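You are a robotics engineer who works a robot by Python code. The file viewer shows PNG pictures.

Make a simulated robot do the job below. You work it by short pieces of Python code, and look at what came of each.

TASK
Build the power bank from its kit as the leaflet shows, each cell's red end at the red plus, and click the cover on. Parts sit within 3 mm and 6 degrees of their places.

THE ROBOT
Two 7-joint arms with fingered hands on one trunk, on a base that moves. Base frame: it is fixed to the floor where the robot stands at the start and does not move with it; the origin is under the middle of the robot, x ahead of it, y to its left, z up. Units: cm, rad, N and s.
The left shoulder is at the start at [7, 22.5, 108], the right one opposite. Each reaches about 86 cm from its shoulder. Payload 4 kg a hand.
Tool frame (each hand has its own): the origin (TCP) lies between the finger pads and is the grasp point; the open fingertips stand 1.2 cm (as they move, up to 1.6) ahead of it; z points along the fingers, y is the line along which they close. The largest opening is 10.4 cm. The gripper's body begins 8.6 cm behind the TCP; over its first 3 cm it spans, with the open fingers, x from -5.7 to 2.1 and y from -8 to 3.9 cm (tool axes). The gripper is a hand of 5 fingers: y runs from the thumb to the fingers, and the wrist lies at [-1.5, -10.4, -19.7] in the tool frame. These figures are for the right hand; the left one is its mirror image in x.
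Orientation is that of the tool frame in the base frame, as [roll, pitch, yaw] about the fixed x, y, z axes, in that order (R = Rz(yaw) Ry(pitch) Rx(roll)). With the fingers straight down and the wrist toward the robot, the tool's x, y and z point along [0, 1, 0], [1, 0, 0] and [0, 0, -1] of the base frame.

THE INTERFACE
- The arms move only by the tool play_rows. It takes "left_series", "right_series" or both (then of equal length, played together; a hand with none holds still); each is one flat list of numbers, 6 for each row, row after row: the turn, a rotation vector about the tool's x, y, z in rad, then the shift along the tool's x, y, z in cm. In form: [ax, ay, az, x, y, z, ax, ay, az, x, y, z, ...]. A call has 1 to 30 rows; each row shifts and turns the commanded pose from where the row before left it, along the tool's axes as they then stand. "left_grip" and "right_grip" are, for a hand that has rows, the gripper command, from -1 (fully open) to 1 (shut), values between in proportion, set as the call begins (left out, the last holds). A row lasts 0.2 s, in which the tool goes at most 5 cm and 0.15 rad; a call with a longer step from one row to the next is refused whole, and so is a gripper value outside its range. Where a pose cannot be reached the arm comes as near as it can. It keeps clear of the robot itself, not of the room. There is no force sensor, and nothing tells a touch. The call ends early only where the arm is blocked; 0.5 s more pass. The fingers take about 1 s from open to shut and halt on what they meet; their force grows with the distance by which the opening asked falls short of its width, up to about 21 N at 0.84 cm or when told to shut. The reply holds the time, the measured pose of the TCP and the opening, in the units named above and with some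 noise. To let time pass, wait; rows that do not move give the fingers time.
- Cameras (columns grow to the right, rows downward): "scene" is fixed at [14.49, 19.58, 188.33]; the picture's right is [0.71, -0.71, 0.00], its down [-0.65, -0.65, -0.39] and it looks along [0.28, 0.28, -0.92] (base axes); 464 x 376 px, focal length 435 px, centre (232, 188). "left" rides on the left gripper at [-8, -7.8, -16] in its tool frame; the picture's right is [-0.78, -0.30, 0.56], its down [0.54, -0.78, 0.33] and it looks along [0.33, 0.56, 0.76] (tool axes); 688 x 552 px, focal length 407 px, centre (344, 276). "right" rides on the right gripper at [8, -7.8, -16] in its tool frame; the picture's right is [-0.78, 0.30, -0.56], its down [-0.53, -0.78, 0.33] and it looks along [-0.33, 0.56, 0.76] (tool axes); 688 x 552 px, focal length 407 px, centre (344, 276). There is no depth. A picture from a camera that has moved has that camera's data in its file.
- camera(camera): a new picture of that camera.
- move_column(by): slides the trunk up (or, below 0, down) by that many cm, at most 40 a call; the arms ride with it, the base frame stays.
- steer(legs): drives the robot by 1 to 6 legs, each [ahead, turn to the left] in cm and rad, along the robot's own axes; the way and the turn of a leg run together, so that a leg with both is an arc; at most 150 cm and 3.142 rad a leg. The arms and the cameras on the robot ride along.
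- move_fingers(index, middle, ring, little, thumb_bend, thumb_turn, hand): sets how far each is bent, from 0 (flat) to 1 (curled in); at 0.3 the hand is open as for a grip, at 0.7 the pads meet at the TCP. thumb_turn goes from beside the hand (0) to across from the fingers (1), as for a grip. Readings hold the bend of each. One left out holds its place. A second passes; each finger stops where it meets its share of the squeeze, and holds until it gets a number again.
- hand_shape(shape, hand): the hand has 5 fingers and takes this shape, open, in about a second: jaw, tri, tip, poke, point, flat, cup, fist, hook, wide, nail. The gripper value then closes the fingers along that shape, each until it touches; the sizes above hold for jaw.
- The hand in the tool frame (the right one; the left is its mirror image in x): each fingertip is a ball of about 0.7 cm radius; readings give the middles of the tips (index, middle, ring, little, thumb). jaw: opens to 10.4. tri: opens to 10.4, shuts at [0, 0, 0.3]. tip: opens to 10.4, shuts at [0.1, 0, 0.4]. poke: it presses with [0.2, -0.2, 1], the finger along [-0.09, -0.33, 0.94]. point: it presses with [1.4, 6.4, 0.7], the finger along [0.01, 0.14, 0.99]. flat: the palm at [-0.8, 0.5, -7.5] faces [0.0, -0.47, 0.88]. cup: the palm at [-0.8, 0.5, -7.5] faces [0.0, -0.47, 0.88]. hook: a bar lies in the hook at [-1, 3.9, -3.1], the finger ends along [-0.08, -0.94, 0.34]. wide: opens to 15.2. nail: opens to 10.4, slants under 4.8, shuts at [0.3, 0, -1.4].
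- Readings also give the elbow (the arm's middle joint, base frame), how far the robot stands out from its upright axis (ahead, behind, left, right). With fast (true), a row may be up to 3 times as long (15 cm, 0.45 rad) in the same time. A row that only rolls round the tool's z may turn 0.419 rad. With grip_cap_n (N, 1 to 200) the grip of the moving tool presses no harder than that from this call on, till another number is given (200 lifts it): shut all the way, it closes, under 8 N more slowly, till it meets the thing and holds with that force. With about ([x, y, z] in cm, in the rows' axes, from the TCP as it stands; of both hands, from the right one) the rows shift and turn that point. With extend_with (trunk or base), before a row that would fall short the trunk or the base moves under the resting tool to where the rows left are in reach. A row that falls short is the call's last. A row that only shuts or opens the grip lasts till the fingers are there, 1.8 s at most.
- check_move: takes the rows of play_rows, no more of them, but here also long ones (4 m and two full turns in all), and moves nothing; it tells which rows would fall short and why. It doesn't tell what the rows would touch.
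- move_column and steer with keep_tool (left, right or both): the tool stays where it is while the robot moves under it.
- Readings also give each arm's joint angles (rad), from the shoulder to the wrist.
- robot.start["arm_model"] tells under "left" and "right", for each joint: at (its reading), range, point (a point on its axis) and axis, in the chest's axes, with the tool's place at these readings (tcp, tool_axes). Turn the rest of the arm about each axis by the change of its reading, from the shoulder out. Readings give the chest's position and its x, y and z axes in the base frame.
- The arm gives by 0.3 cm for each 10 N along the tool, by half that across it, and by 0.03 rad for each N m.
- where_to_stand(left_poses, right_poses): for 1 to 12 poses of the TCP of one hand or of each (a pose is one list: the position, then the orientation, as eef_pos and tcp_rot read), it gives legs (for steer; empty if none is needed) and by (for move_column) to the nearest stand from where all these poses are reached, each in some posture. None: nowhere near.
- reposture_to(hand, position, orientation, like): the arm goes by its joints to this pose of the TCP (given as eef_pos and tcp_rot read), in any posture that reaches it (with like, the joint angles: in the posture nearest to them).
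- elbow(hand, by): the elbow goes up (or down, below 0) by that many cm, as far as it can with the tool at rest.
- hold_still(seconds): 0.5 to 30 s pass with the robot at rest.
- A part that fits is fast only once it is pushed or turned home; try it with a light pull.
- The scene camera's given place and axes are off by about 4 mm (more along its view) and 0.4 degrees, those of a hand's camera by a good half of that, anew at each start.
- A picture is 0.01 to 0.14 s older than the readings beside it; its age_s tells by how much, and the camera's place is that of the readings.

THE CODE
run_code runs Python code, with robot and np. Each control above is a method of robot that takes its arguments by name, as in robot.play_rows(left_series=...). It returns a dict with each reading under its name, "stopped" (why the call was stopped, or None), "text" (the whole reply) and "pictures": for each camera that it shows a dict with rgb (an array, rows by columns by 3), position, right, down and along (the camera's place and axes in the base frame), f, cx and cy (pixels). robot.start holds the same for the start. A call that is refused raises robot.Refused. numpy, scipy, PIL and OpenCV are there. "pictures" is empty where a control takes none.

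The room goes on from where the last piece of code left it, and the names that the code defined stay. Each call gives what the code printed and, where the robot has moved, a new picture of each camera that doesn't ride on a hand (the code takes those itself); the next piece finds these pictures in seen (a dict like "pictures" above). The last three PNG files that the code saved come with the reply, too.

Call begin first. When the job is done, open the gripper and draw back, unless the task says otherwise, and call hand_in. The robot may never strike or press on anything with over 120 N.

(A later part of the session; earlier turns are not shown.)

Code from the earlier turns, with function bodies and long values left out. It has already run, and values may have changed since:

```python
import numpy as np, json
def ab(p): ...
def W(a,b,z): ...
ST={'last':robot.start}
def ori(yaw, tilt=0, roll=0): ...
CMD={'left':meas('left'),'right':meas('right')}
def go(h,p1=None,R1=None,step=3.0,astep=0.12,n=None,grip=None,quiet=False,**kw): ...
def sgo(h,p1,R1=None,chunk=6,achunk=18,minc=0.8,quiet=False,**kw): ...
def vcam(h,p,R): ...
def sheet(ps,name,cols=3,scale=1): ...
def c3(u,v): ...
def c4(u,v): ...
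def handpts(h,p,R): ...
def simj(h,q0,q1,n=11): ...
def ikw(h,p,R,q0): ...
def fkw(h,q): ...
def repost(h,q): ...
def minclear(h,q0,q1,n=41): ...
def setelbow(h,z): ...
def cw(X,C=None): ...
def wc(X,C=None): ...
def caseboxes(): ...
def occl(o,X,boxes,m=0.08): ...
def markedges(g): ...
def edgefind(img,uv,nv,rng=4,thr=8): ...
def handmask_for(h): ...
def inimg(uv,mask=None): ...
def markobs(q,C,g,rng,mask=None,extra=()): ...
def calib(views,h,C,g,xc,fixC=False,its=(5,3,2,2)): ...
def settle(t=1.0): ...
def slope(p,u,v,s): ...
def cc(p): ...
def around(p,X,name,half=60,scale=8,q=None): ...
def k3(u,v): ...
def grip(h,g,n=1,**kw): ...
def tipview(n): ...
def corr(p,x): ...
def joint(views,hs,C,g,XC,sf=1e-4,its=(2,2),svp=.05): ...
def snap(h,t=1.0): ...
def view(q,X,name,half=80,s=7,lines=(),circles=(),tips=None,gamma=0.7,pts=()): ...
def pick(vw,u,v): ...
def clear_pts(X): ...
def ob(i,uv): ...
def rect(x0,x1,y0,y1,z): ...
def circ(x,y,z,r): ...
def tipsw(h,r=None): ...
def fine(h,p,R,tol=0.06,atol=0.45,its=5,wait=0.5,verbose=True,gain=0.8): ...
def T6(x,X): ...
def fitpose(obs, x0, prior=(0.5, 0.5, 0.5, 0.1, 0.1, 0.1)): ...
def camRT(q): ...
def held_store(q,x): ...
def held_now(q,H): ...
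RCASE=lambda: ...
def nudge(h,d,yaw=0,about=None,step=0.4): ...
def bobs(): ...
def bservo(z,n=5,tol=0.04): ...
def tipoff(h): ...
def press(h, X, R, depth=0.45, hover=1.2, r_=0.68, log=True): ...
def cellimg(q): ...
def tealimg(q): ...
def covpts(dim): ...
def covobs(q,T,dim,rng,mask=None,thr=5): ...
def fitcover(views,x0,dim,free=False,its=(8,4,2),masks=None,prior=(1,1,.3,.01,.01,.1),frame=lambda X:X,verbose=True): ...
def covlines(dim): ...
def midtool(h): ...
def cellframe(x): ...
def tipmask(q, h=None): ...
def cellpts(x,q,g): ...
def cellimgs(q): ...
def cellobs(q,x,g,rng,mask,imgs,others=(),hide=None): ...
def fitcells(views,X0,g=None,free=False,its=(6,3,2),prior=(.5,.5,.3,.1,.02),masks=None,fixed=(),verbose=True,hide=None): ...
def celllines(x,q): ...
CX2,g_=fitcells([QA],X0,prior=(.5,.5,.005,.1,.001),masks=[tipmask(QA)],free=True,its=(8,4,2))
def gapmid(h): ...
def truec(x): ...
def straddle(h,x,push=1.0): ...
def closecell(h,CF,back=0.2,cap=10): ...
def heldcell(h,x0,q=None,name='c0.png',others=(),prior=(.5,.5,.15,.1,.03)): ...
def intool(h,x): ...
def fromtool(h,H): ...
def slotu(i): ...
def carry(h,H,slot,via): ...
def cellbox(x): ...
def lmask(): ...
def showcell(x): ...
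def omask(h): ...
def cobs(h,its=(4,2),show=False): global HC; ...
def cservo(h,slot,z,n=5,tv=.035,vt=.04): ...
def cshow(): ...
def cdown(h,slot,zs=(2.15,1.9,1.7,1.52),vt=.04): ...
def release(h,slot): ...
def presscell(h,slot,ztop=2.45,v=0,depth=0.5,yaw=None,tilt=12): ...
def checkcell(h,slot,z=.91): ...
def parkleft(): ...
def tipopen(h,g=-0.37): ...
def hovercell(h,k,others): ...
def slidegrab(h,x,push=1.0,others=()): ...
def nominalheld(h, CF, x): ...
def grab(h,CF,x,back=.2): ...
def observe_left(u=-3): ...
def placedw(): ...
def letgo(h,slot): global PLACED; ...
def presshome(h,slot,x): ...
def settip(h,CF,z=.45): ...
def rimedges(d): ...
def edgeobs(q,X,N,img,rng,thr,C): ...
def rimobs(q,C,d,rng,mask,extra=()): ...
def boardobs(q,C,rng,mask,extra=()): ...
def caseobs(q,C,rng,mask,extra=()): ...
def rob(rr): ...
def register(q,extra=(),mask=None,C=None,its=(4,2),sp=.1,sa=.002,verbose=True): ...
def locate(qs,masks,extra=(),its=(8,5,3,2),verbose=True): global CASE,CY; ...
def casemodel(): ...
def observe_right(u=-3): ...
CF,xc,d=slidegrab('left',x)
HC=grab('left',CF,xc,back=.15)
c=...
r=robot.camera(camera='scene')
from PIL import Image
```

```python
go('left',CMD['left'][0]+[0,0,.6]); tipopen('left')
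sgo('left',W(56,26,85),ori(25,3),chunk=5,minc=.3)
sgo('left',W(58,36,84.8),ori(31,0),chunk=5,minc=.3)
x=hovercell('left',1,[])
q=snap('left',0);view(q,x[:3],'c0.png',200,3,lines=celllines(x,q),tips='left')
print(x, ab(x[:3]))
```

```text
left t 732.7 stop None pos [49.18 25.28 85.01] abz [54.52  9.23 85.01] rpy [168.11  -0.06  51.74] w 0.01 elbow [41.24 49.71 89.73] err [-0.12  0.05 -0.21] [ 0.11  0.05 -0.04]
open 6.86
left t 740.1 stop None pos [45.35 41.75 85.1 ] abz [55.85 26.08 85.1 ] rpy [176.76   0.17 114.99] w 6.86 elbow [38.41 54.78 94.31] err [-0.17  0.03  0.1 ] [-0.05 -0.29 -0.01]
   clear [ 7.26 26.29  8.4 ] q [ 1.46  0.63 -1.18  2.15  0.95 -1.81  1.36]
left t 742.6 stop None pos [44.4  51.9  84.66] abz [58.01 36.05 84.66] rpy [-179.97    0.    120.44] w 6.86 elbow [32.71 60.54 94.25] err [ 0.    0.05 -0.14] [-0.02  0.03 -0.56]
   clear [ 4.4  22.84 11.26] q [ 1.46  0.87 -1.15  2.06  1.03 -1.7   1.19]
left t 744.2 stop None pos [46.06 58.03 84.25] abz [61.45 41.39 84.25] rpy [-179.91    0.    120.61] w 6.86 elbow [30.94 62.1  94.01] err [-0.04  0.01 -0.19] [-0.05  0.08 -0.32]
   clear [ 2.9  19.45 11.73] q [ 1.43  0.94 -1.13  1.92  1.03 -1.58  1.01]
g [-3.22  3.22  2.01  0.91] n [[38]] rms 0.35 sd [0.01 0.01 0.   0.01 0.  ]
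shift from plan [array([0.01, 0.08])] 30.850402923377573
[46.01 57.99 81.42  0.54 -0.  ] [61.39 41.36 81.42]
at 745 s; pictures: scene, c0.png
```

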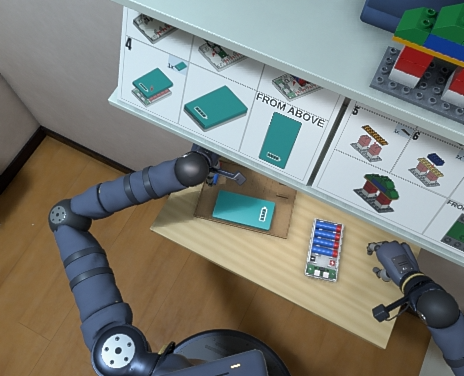

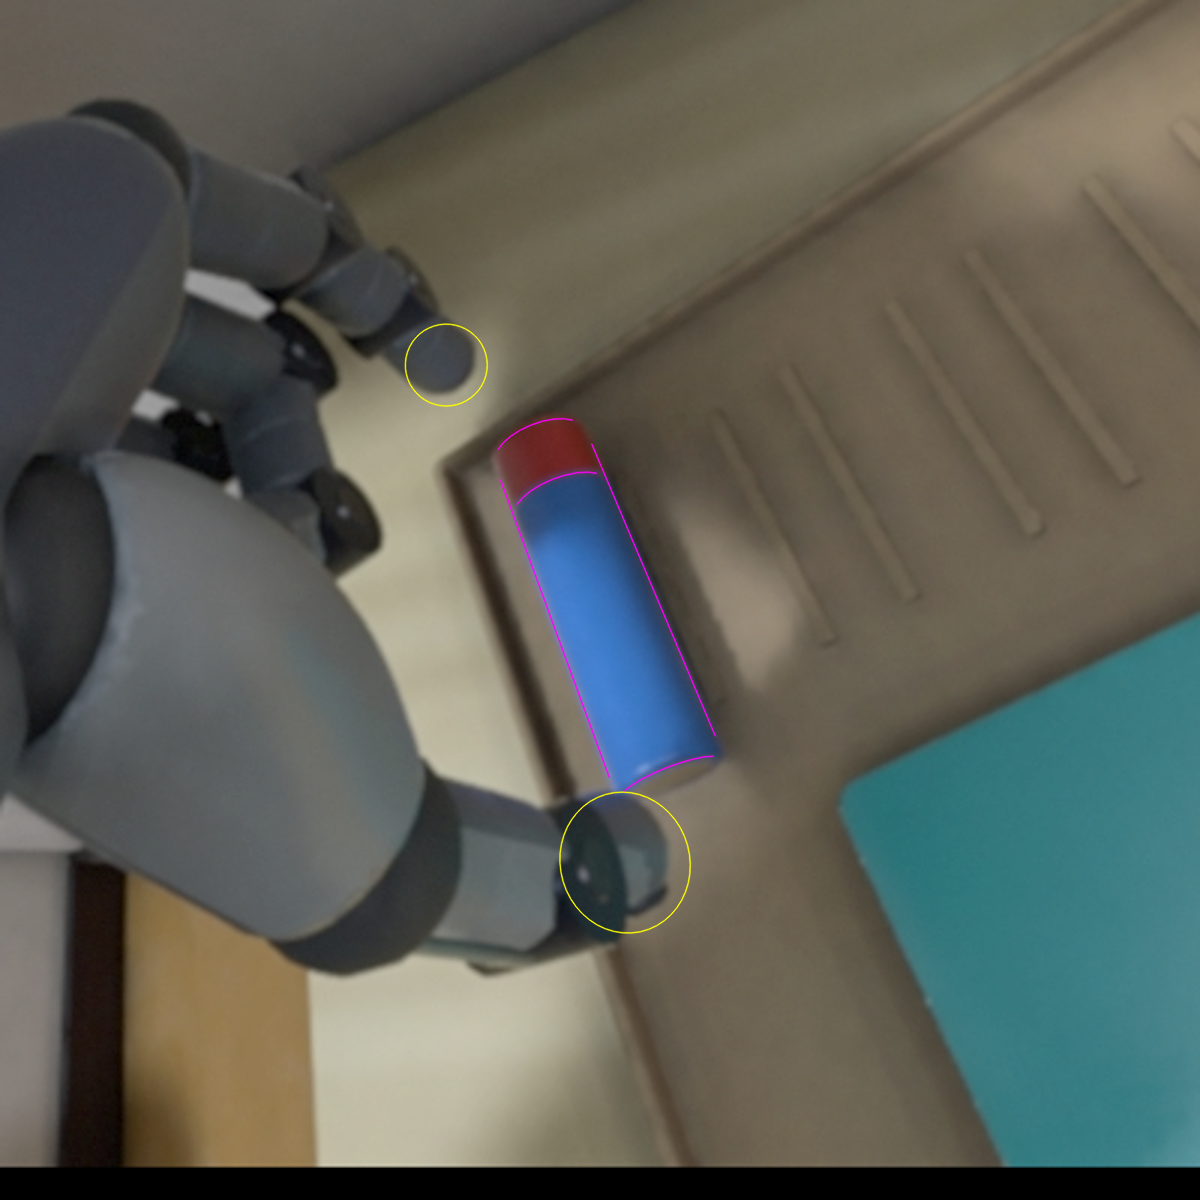

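```python
CF,xc,d=slidegrab('left',x,push=0)
```

```text
fine left 2 err [-0.03 -0.05 -0.05] [ 0.07  0.   -0.24]
fine left 3 err [ 0.16 -0.07  0.05] [ 0.07  0.   -0.24]
tips [[ 4.37 -0.11  0.52]
 [-4.27 -0.17  0.62]] 6.86
cell slid [-0.05 -0.23 -0.  ] 30.838348522887614
at 753 s; pictures: scene, c0.png
```

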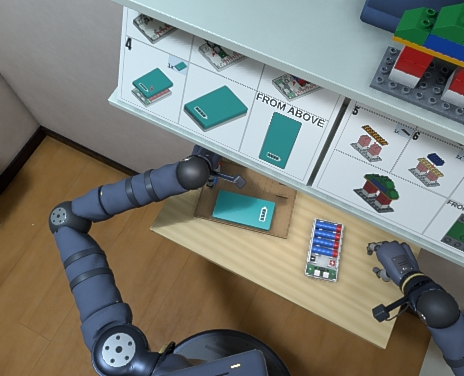

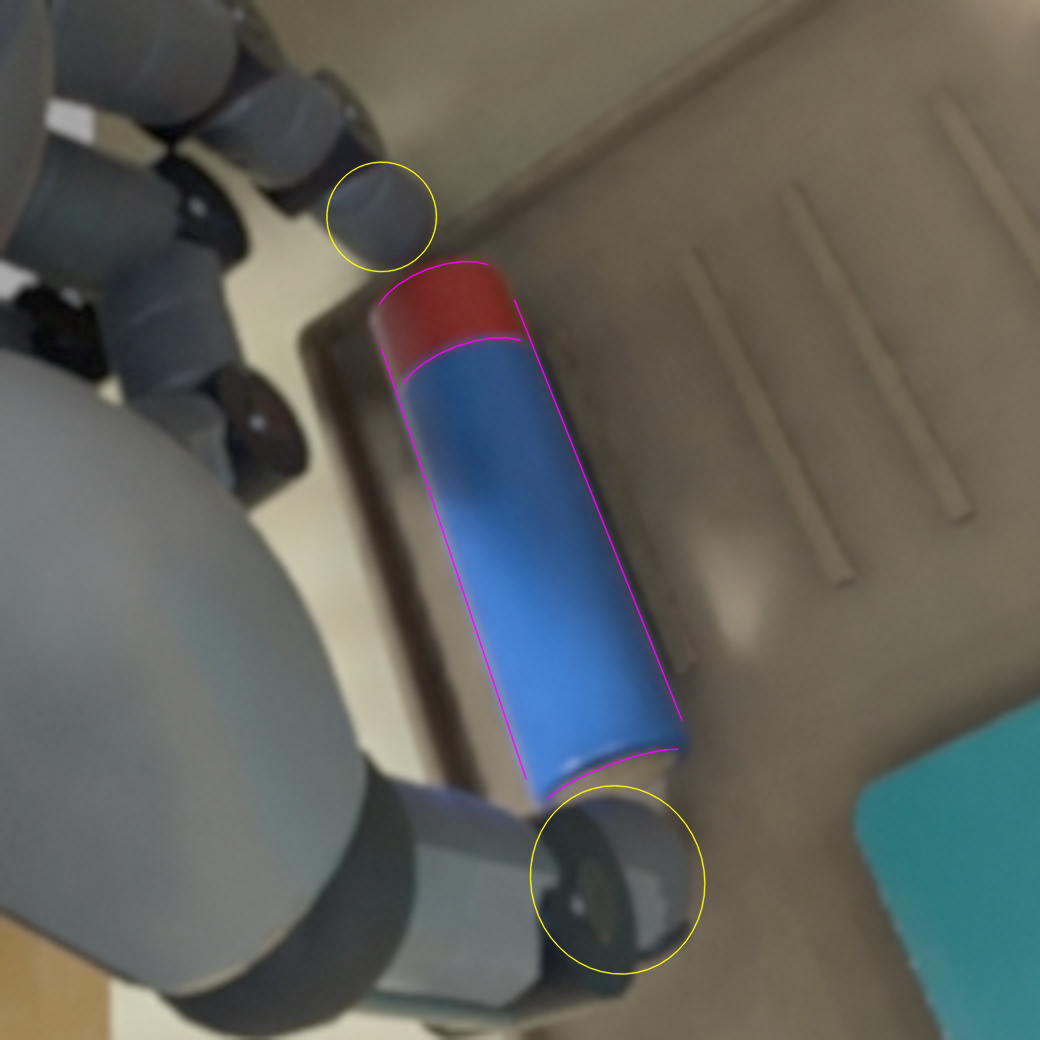

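```python
CF[:3]=cw([0,-.17,0],CF)
HC=grab('left',CF,xc,back=0)
```

```text
tips [[ 4.4   0.08  0.34]
 [-4.24  0.03  0.44]]
closed 5.95 [[ 3.76  0.2   0.36]
 [-3.57  0.1   0.57]] (array([-0.18, -0.05,  0.82]), array([0., 1., 0.]))
lifted 5.95
at 758 s; pictures: scene, c0.png
```

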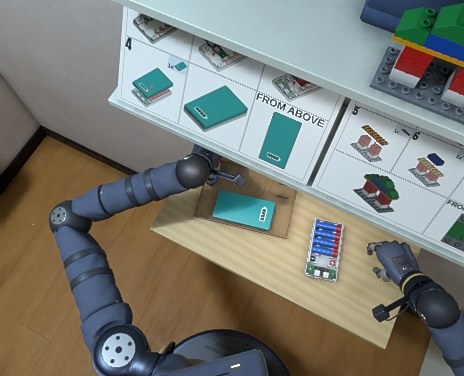

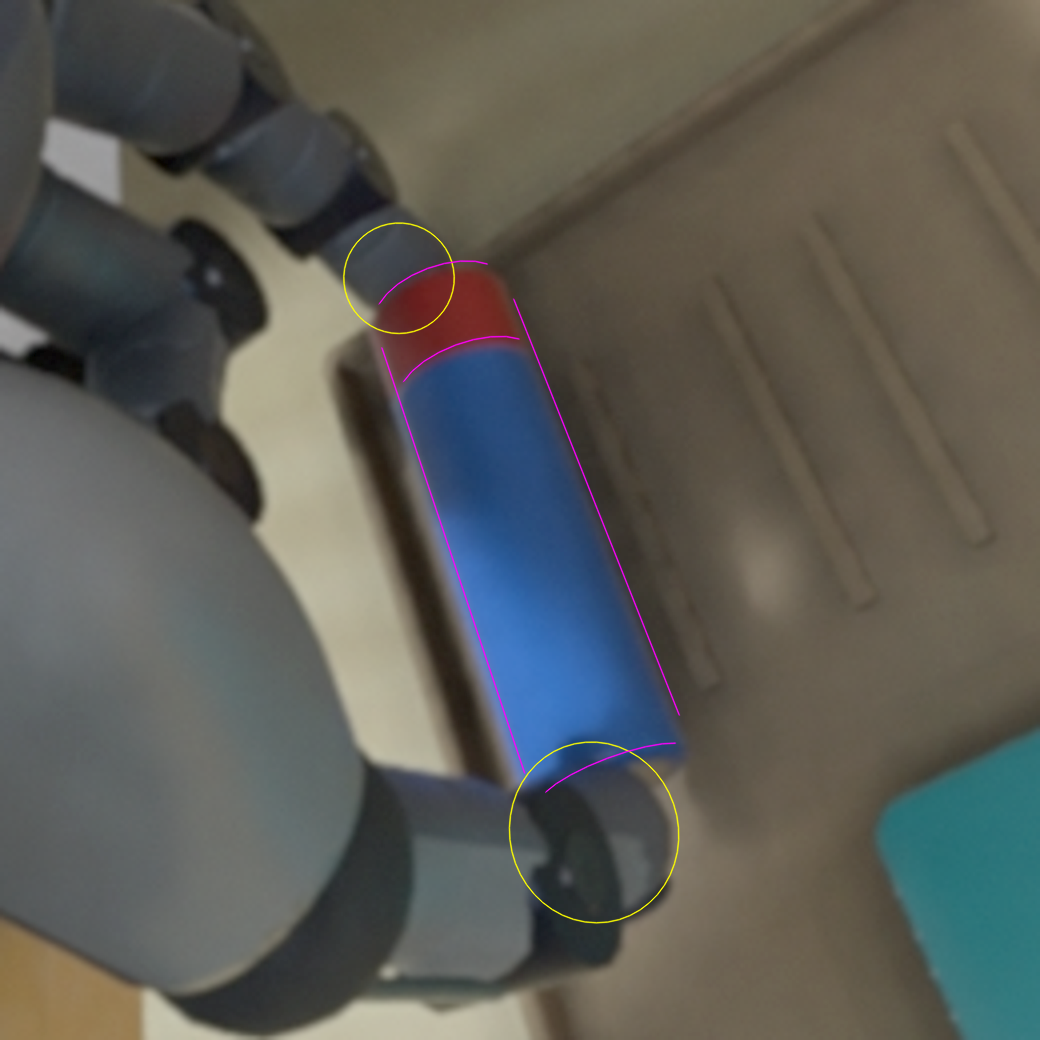

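```python
carry('left',HC,1,[(W(60,36,84.4),27),(W(59,30,84.4),15),(W(57,19,84.4),-15)])
c,yaw,x=cobs('left',its=(8,4,2),show=True)
qa,qb,x=ST['cq']
view(qa,x[:3],'c0.png',170,3,lines=celllines(x,qa),tips='left');view(qb,x[:3],'c1.png',170,3,lines=celllines(x,qb),tips='left')
```

```text
left t 769.0 stop None pos [48.73 22.11 84.22] abz [53.13  6.34 84.22] rpy [179.79  -0.29  32.26] w 6.0 elbow [43.42 44.33 92.52] err [ 0.01 -0.    0.05] [-0.02 -0.35  0.04]
   clear [ 2.88 18.6   5.16] q [ 1.42  0.27 -1.16  1.75  1.46 -1.31  0.03]
reg left (7, 24, 24) rms 0.72 shift px [-0.81 -2.25] x [ 0.04  0.1  -0.03] [-0.53  0.65  2.23]
reg right (17, 32, 25) rms 0.65 shift px [1.55 2.61] x [-0.06 -0.12 -0.06] [ 0.67  0.14 -0.02]
g [-3.22  3.22  2.01  0.91] n [[29], [27]] rms 0.66 sd [0.01 0.01 0.02 0.   0.01]
cell [-4.41  0.29  2.97] yaw 0.72 pitch 0.15 in tool [-0.18 -0.3   0.89] w 6.0
at 770 s; pictures: scene, c0.png, c1.png
```

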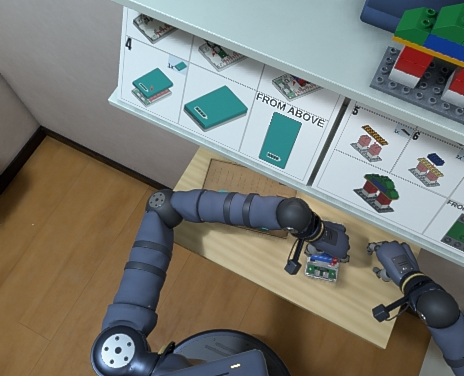

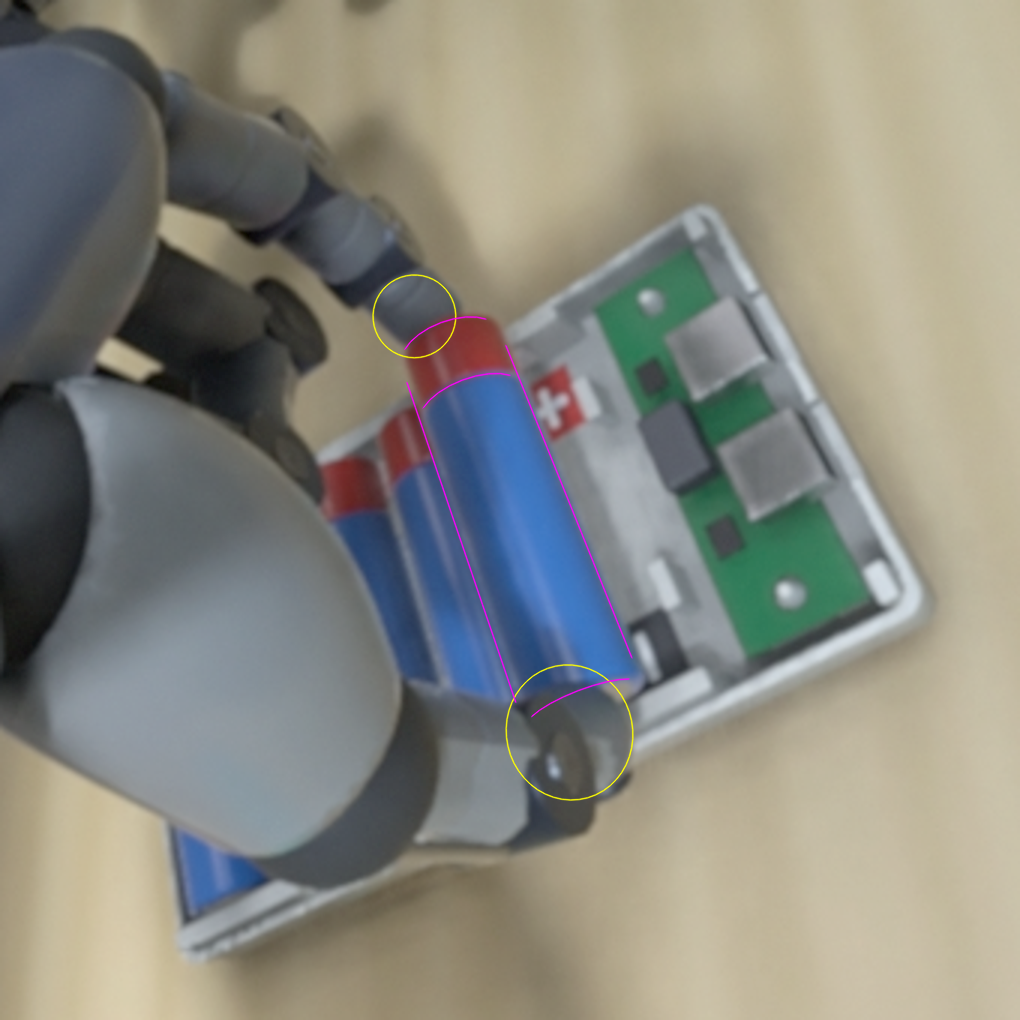

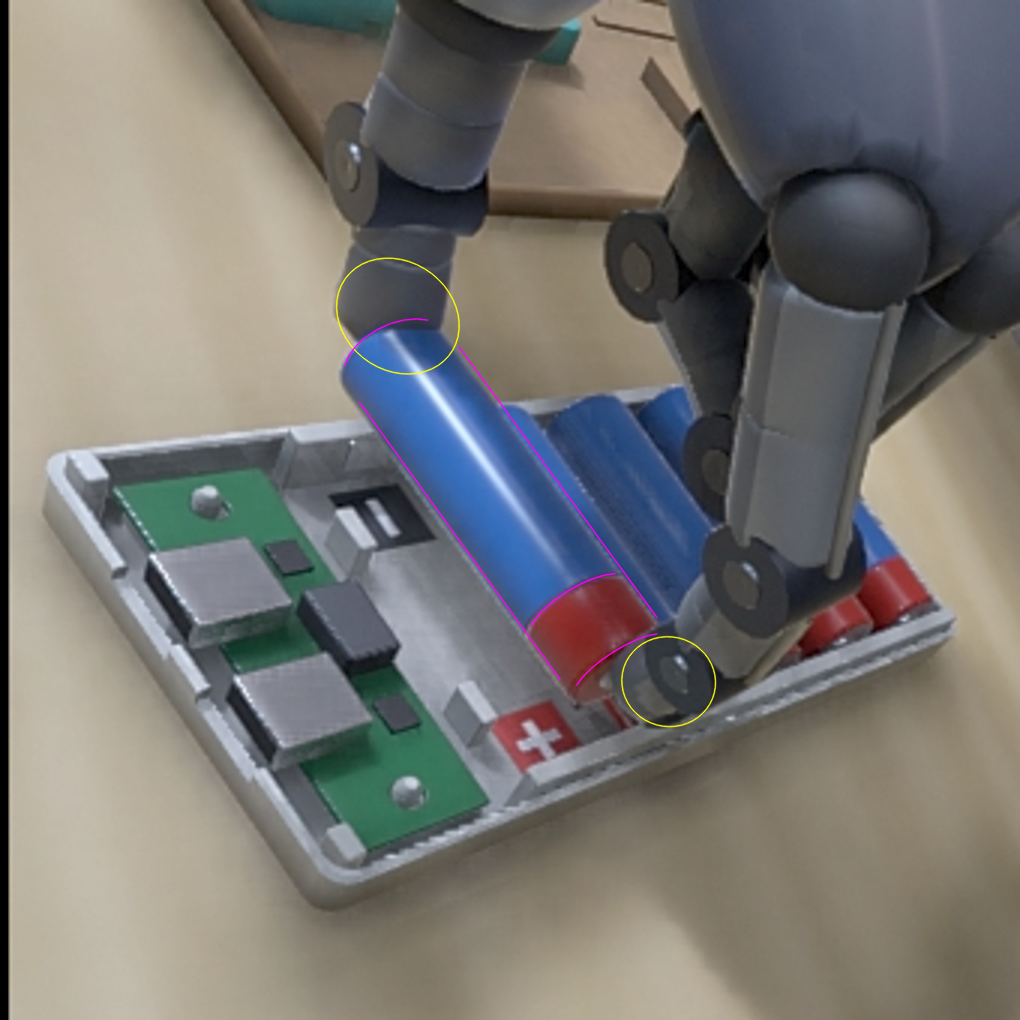

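```python
cservo('left',1,2.4,vt=.055); cdown('left',1,zs=(2.15,1.9,1.7,1.52),vt=.055)
qa,qb,x=ST['cq']
view(qa,x[:3],'c0.png',170,3,lines=celllines(x,qa),tips='left');view(qb,x[:3],'c1.png',170,3,lines=celllines(x,qb),tips='left')
```

```text
cell [-4.4   0.29  2.97] yaw 0.81 pitch 0.07 in tool [-0.18 -0.3   0.89] w 6.0
cell [-4.35  0.06  2.37] yaw -0.77 pitch -0.42 in tool [-0.13 -0.36  0.69] w 6.0
cell [-4.44  0.03  2.45] yaw -0.13 pitch -0.41 in tool [-0.14 -0.2   0.79] w 6.0
cell [-4.43  0.07  2.07] yaw -0.00 pitch -0.53 in tool [-0.11 -0.36  0.79] w 6.0
cell [-4.52  0.13  1.93] yaw 0.02 pitch -0.63 in tool [-0.13 -0.37  0.78] w 6.0
cell [-4.38  0.05  1.69] yaw 0.29 pitch -1.26 in tool [-0.03 -0.37  0.78] w 6.0
cell [-4.4   0.07  1.64] yaw -0.05 pitch -0.77 in tool [-0.11 -0.34  0.76] w 6.0
tips [[-4.2  -3.83  1.94]
 [-4.21  3.56  2.11]]
at 777 s; pictures: scene, c0.png, c1.png
```

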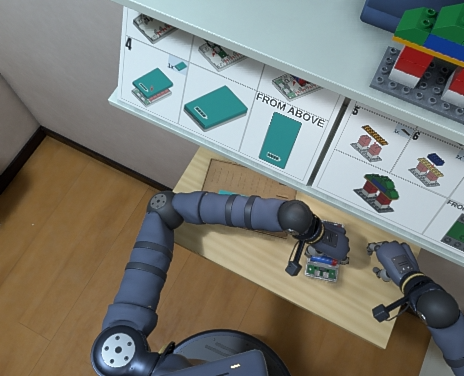

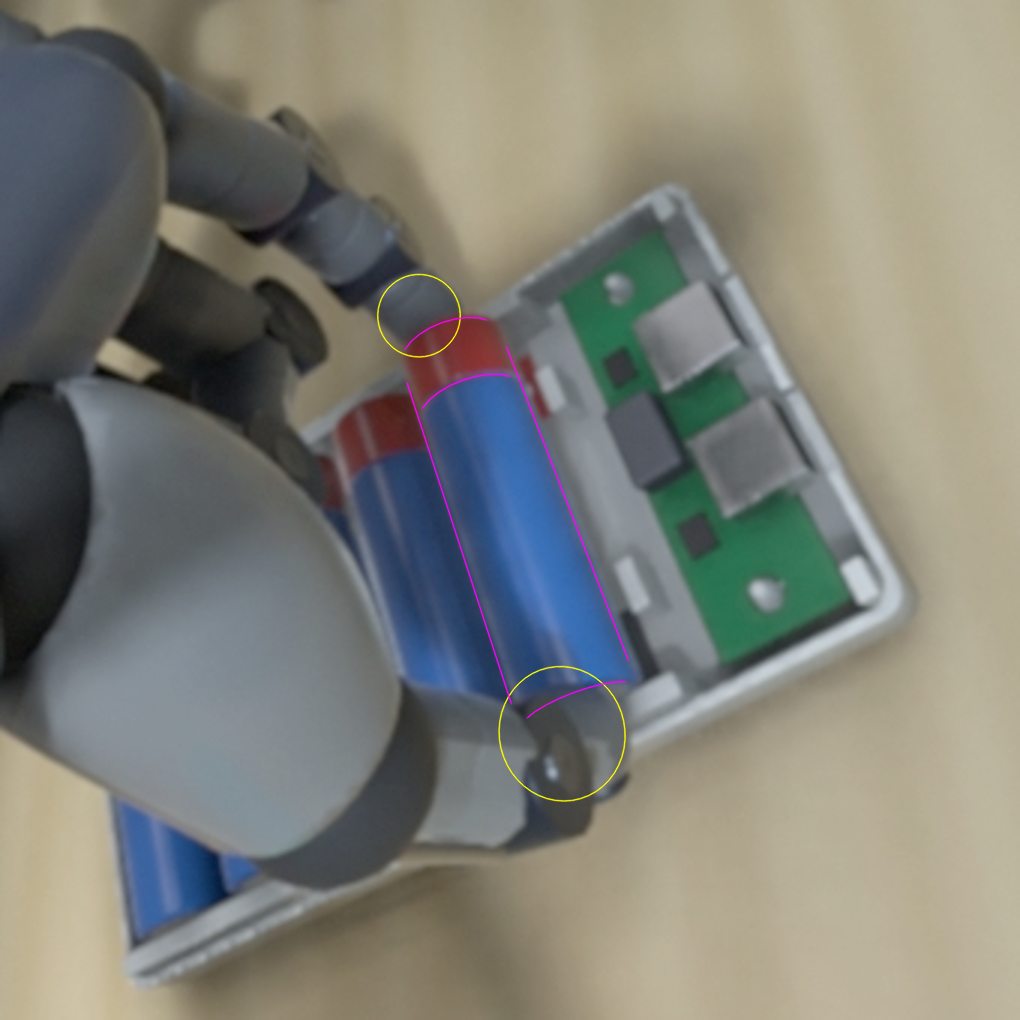

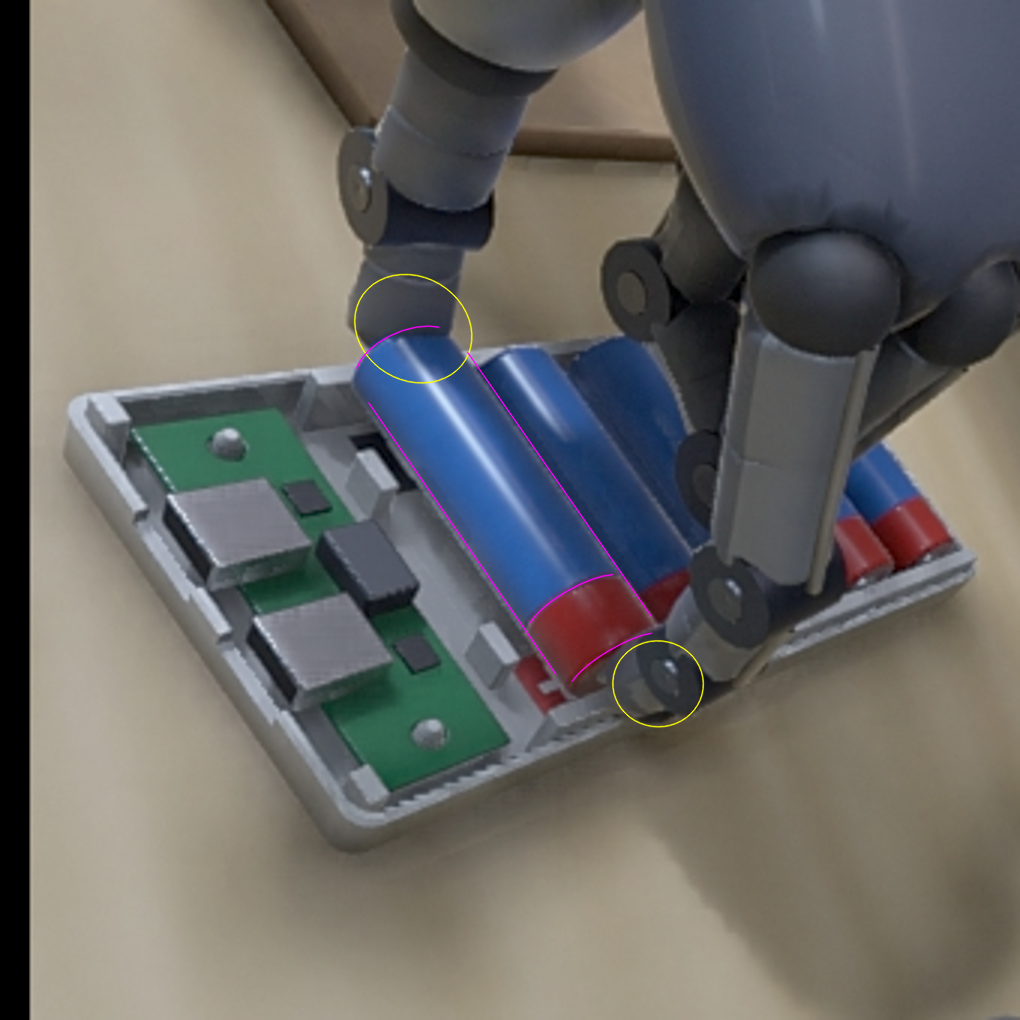

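```python
x=letgo('left',1)
```

```text
open 7.22
case moved [-0.   -0.16] 0.09 n [(0, 20, 25), (0, 27, 25)] rms 0.8 total [ 0.36 -0.04] 0.58
g [-3.22  3.22  2.01  0.91] n [[27], [29]] rms 0.57 sd [0.01 0.01 0.02 0.01 0.01]
cell in case [-4.38  0.06  1.63] yaw -0.1 pitch 0.34
at 782 s; pictures: scene, c0.png, c1.png
```

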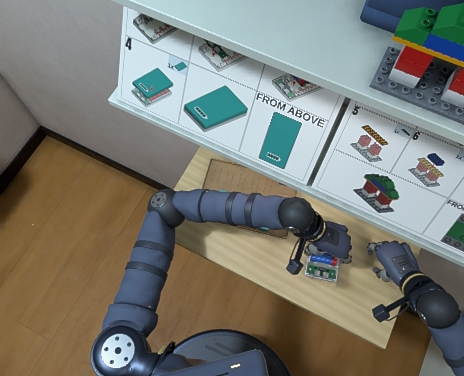

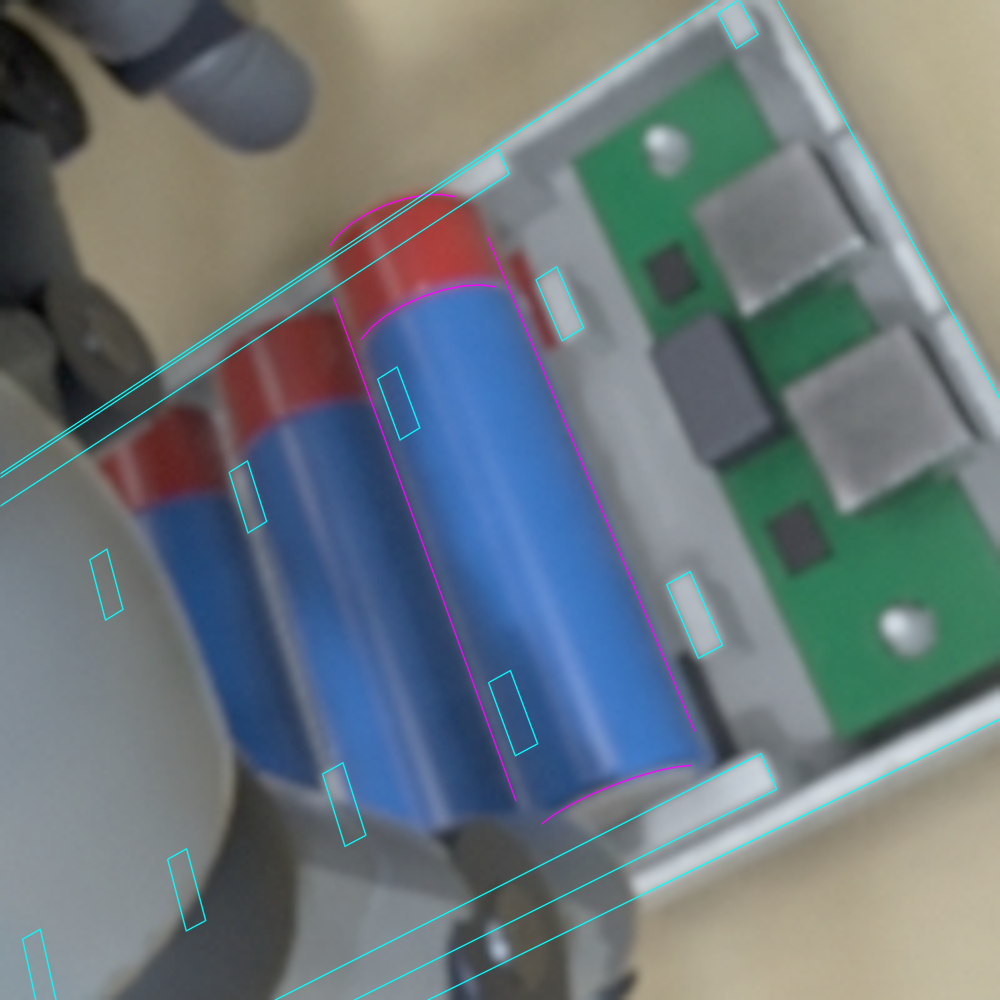

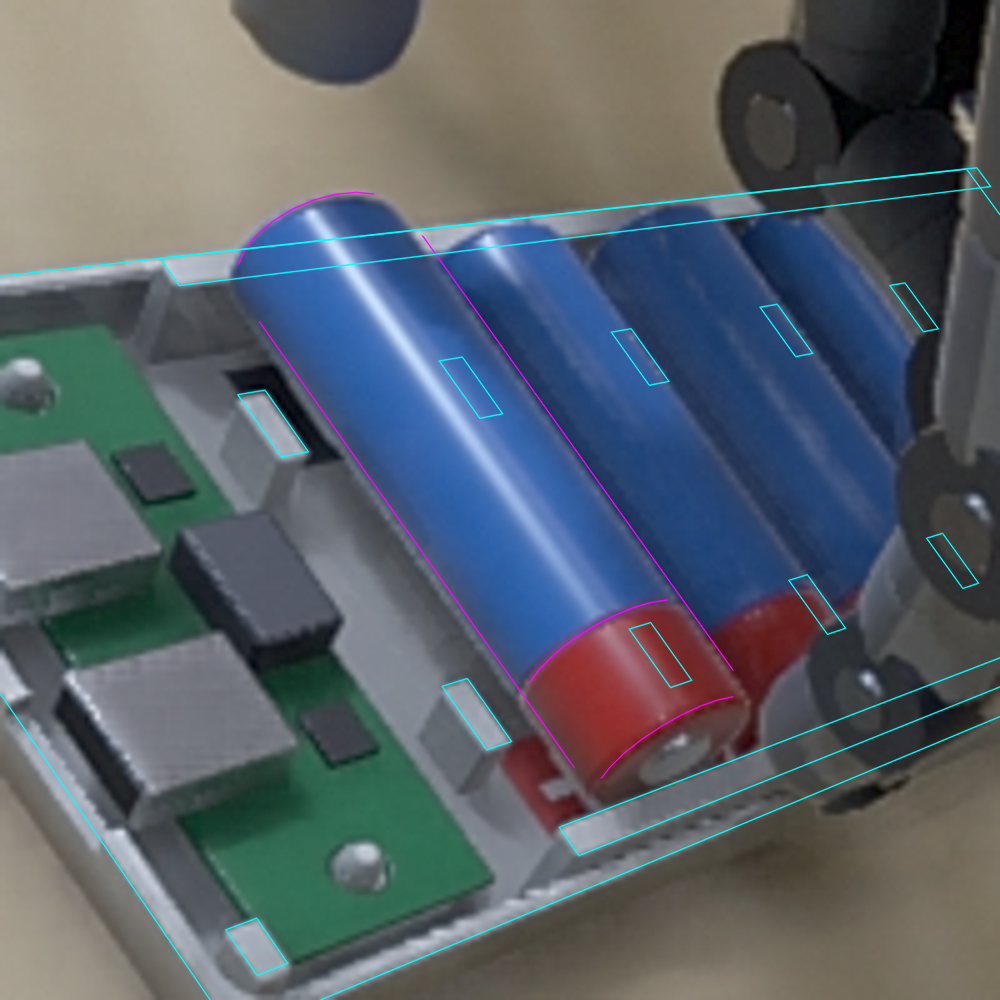

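```python
x=presshome('left',1,x)
```

```text
cmd 2.55 tip [-4.48 -0.35  2.52] give -0.03
cmd 2.35 tip [-4.47 -0.19  2.33] give 0.02
cmd 2.15 tip [-4.56 -0.24  2.3 ] give 0.11
cmd 1.95 tip [-4.48 -0.39  2.39] give 0.40
cmd 1.75 tip [-4.5  -0.35  2.09] give 0.37
cmd 1.55 tip [-4.44 -0.43  1.95] give 0.33
cmd 1.35 tip [-4.51 -0.47  1.89] give 0.49
case moved [-0.09  0.19] -1.14 n [(0, 17, 25), (0, 32, 25)] rms 0.77 total [0.19 0.07] -0.56
g [-3.22  3.22  2.01  0.91] n [[18], [25]] rms 0.63 sd [0.01 0.01 0.02 0.01 0.01]
cell in case [-4.37  0.07  1.21] yaw -0.03 pitch -6.01
cmd 2.36 tip [-4.44  2.04  2.48] give 0.12
cmd 2.16 tip [-4.43  1.97  2.26] give 0.10
cmd 1.96 tip [-4.33  1.75  2.27] give 0.28
cmd 1.76 tip [-4.52  1.75  2.14] give 0.35
cmd 1.56 tip [-4.37  1.37  2.08] give 0.44
cmd 1.36 tip [-4.72  1.84  1.61] give 0.24
cmd 1.16 tip [-4.57  1.79  1.63] give 0.43
case moved [ 0.31 -0.11] 0.78 n [(0, 21, 25), (0, 23, 12)] rms 0.86 total [0.51 0.14] 0.22
g [-3.22  3.22  2.01  0.91] n [[25], [20]] rms 0.65 sd [0.01 0.01 0.02 0.01 0.01]
cell in case [-4.34  0.07  0.93] yaw -0.05 pitch -0.78
at 821 s; pictures: scene, c0.png, c1.png
```

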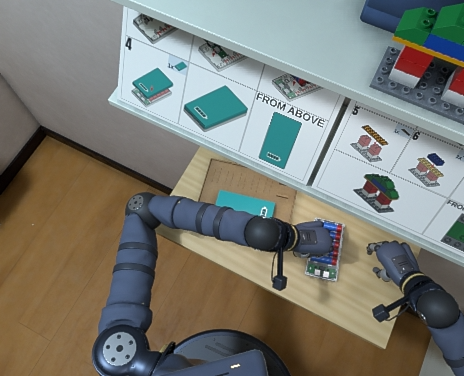

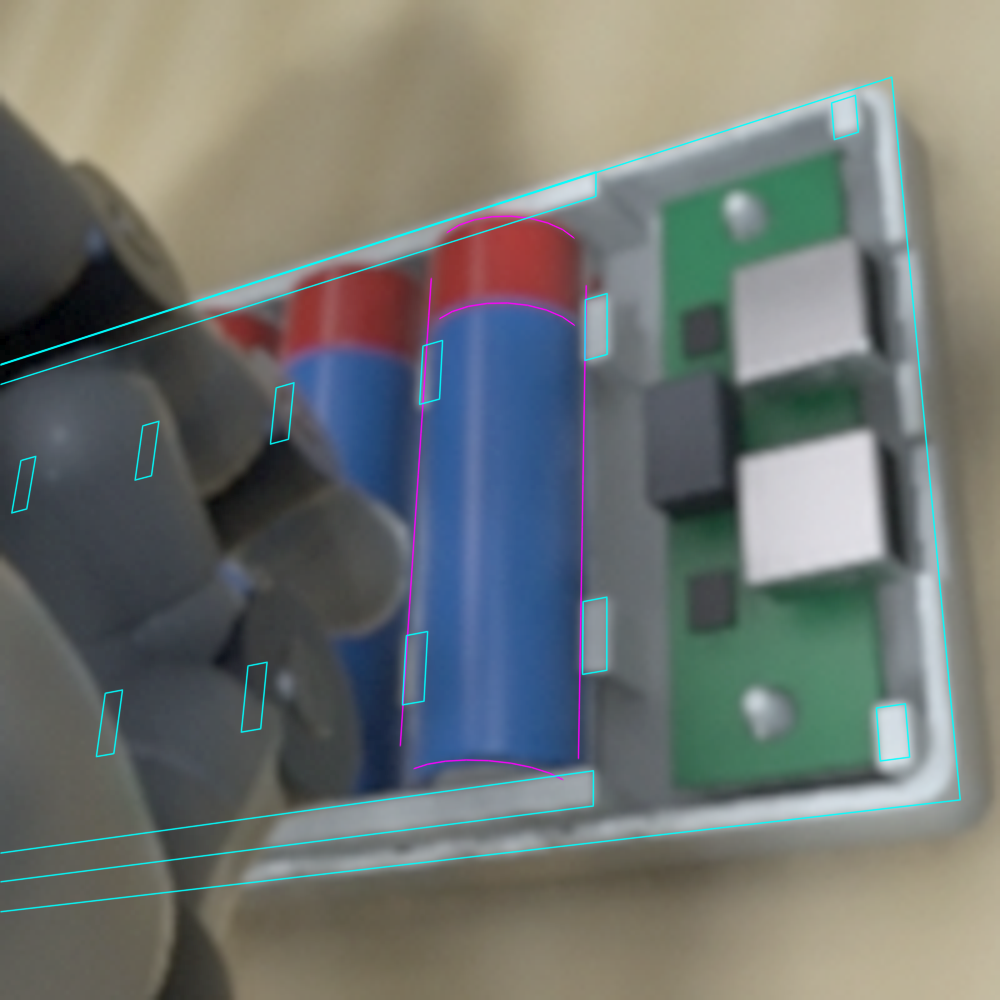

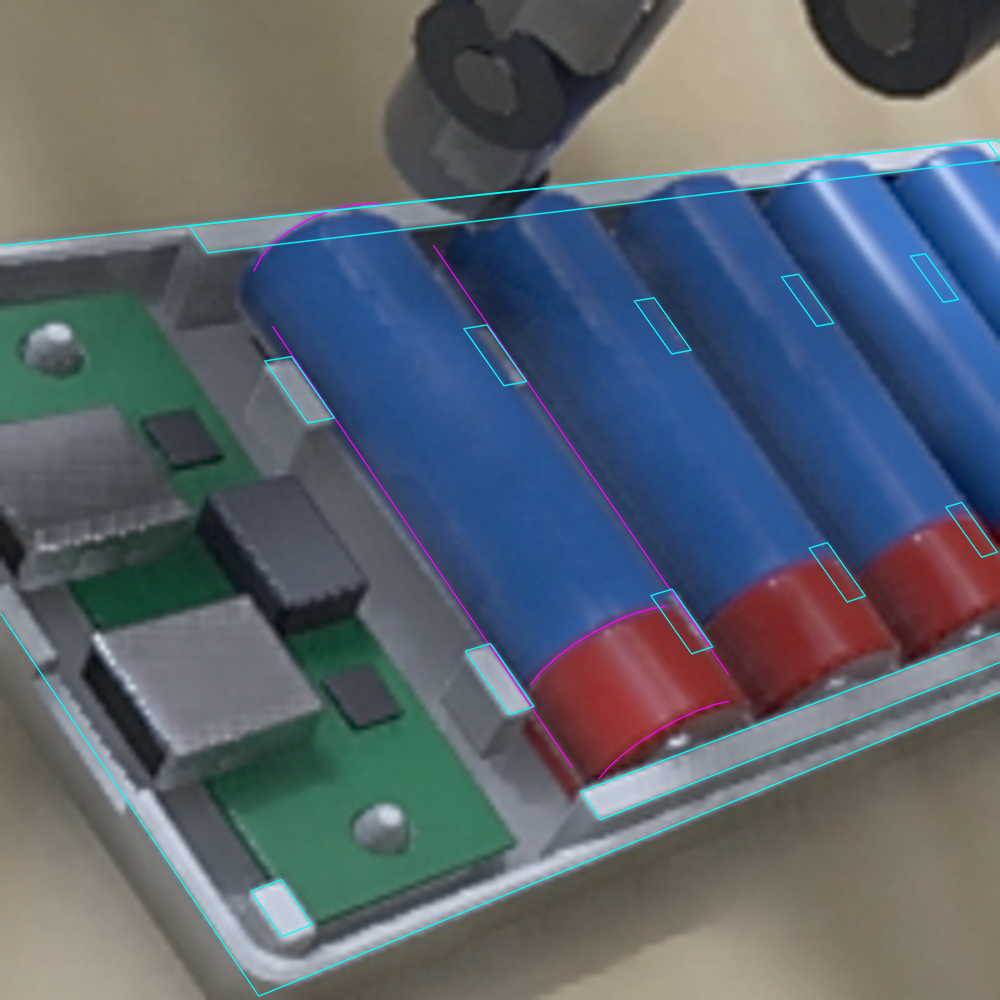

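```python
DONE=[5,4,3,2,1];PLACED=placedw()
```

```text
at 821 s; pictures: none, as the robot has not moved
```

```python
go('left',CMD['left'][0]+[0,0,.8])
sgo('left',cw([-2,11,5]),ori(-10,12),chunk=5,minc=.3)
qa=snap('left',.6);qb=snap('right',0);ex=[cellbox(x) for x in PLACED];ms=[omask('left'),omask('right')]
locate([qa,qb],ms,ex);PLACED=placedw();ex=[cellbox(x) for x in PLACED]
qa=register(qa,ex,mask=ms[0]);qb=register(qb,ex,mask=ms[1])
X,_=fitcells([qa,qb],PLACED,prior=(.3,.3,.3,.05,.05),masks=ms,its=(4,3,2))
for s,x in zip(DONE,X): print(s,slotu(s));showcell(x)
view(qa,cw([-1.5,0,1]),'c0.png',200,3);view(qb,cw([-1.5,0,1]),'c1.png',200,3)
```

```text
left t 822.0 stop None pos [47.67 23.86 85.48] abz [52.65  8.33 85.48] rpy [168.11  -0.11  51.05] w 0.0 elbow [41.43 49.11 90.27] err [0.08 0.01 0.08] [ 0.16  0.01 -0.12]
left t 824.1 stop None pos [45.11 32.76 85.52] abz [52.9  17.59 85.52] rpy [167.65  -0.23  80.16] w 0.0 elbow [38.32 54.19 91.11] err [0.08 0.04 0.17] [ 0.17 -0.39  0.16]
   clear [10.96 29.71  5.3 ] q [ 1.37  0.61 -1.11  2.27  0.93 -1.48  0.97]
case moved [ 0.02 -0.13] -0.04 n [(0, 32, 24), (0, 32, 25)] rms 0.7 total [0.59 0.04] 0.18
reg left (0, 32, 24) rms 0.73 shift px [-0.05  1.15] x [-0.01 -0.03 -0.08] [ 1.4  -1.01  1.44]
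reg right (0, 32, 25) rms 0.68 shift px [-0.83  1.18] x [ 0.03 -0.05 -0.01] [ 1.25  1.08 -1.12]
g [-3.22  3.22  2.01  0.91] n [[25, 15, 17, 17, 30], [24, 14, 14, 14, 28]] rms 0.56 sd [0.03 0.02 0.03 0.02 0.01]
5 4.4377401964996235
cell in case [4.5  0.06 0.9 ] yaw -0.09 pitch -0.14
4 2.2188700982498117
cell in case [2.29 0.06 0.91] yaw -0.11 pitch 0.81
3 0.0
cell in case [0.06 0.06 0.89] yaw -0.48 pitch 0.26
2 -2.2188700982498117
cell in case [-2.18  0.06  0.89] yaw -0.11 pitch 0.07
1 -4.4377401964996235
cell in case [-4.31  0.07  0.96] yaw 0.32 pitch -0.5
at 825 s; pictures: scene, c0.png, c1.png
```

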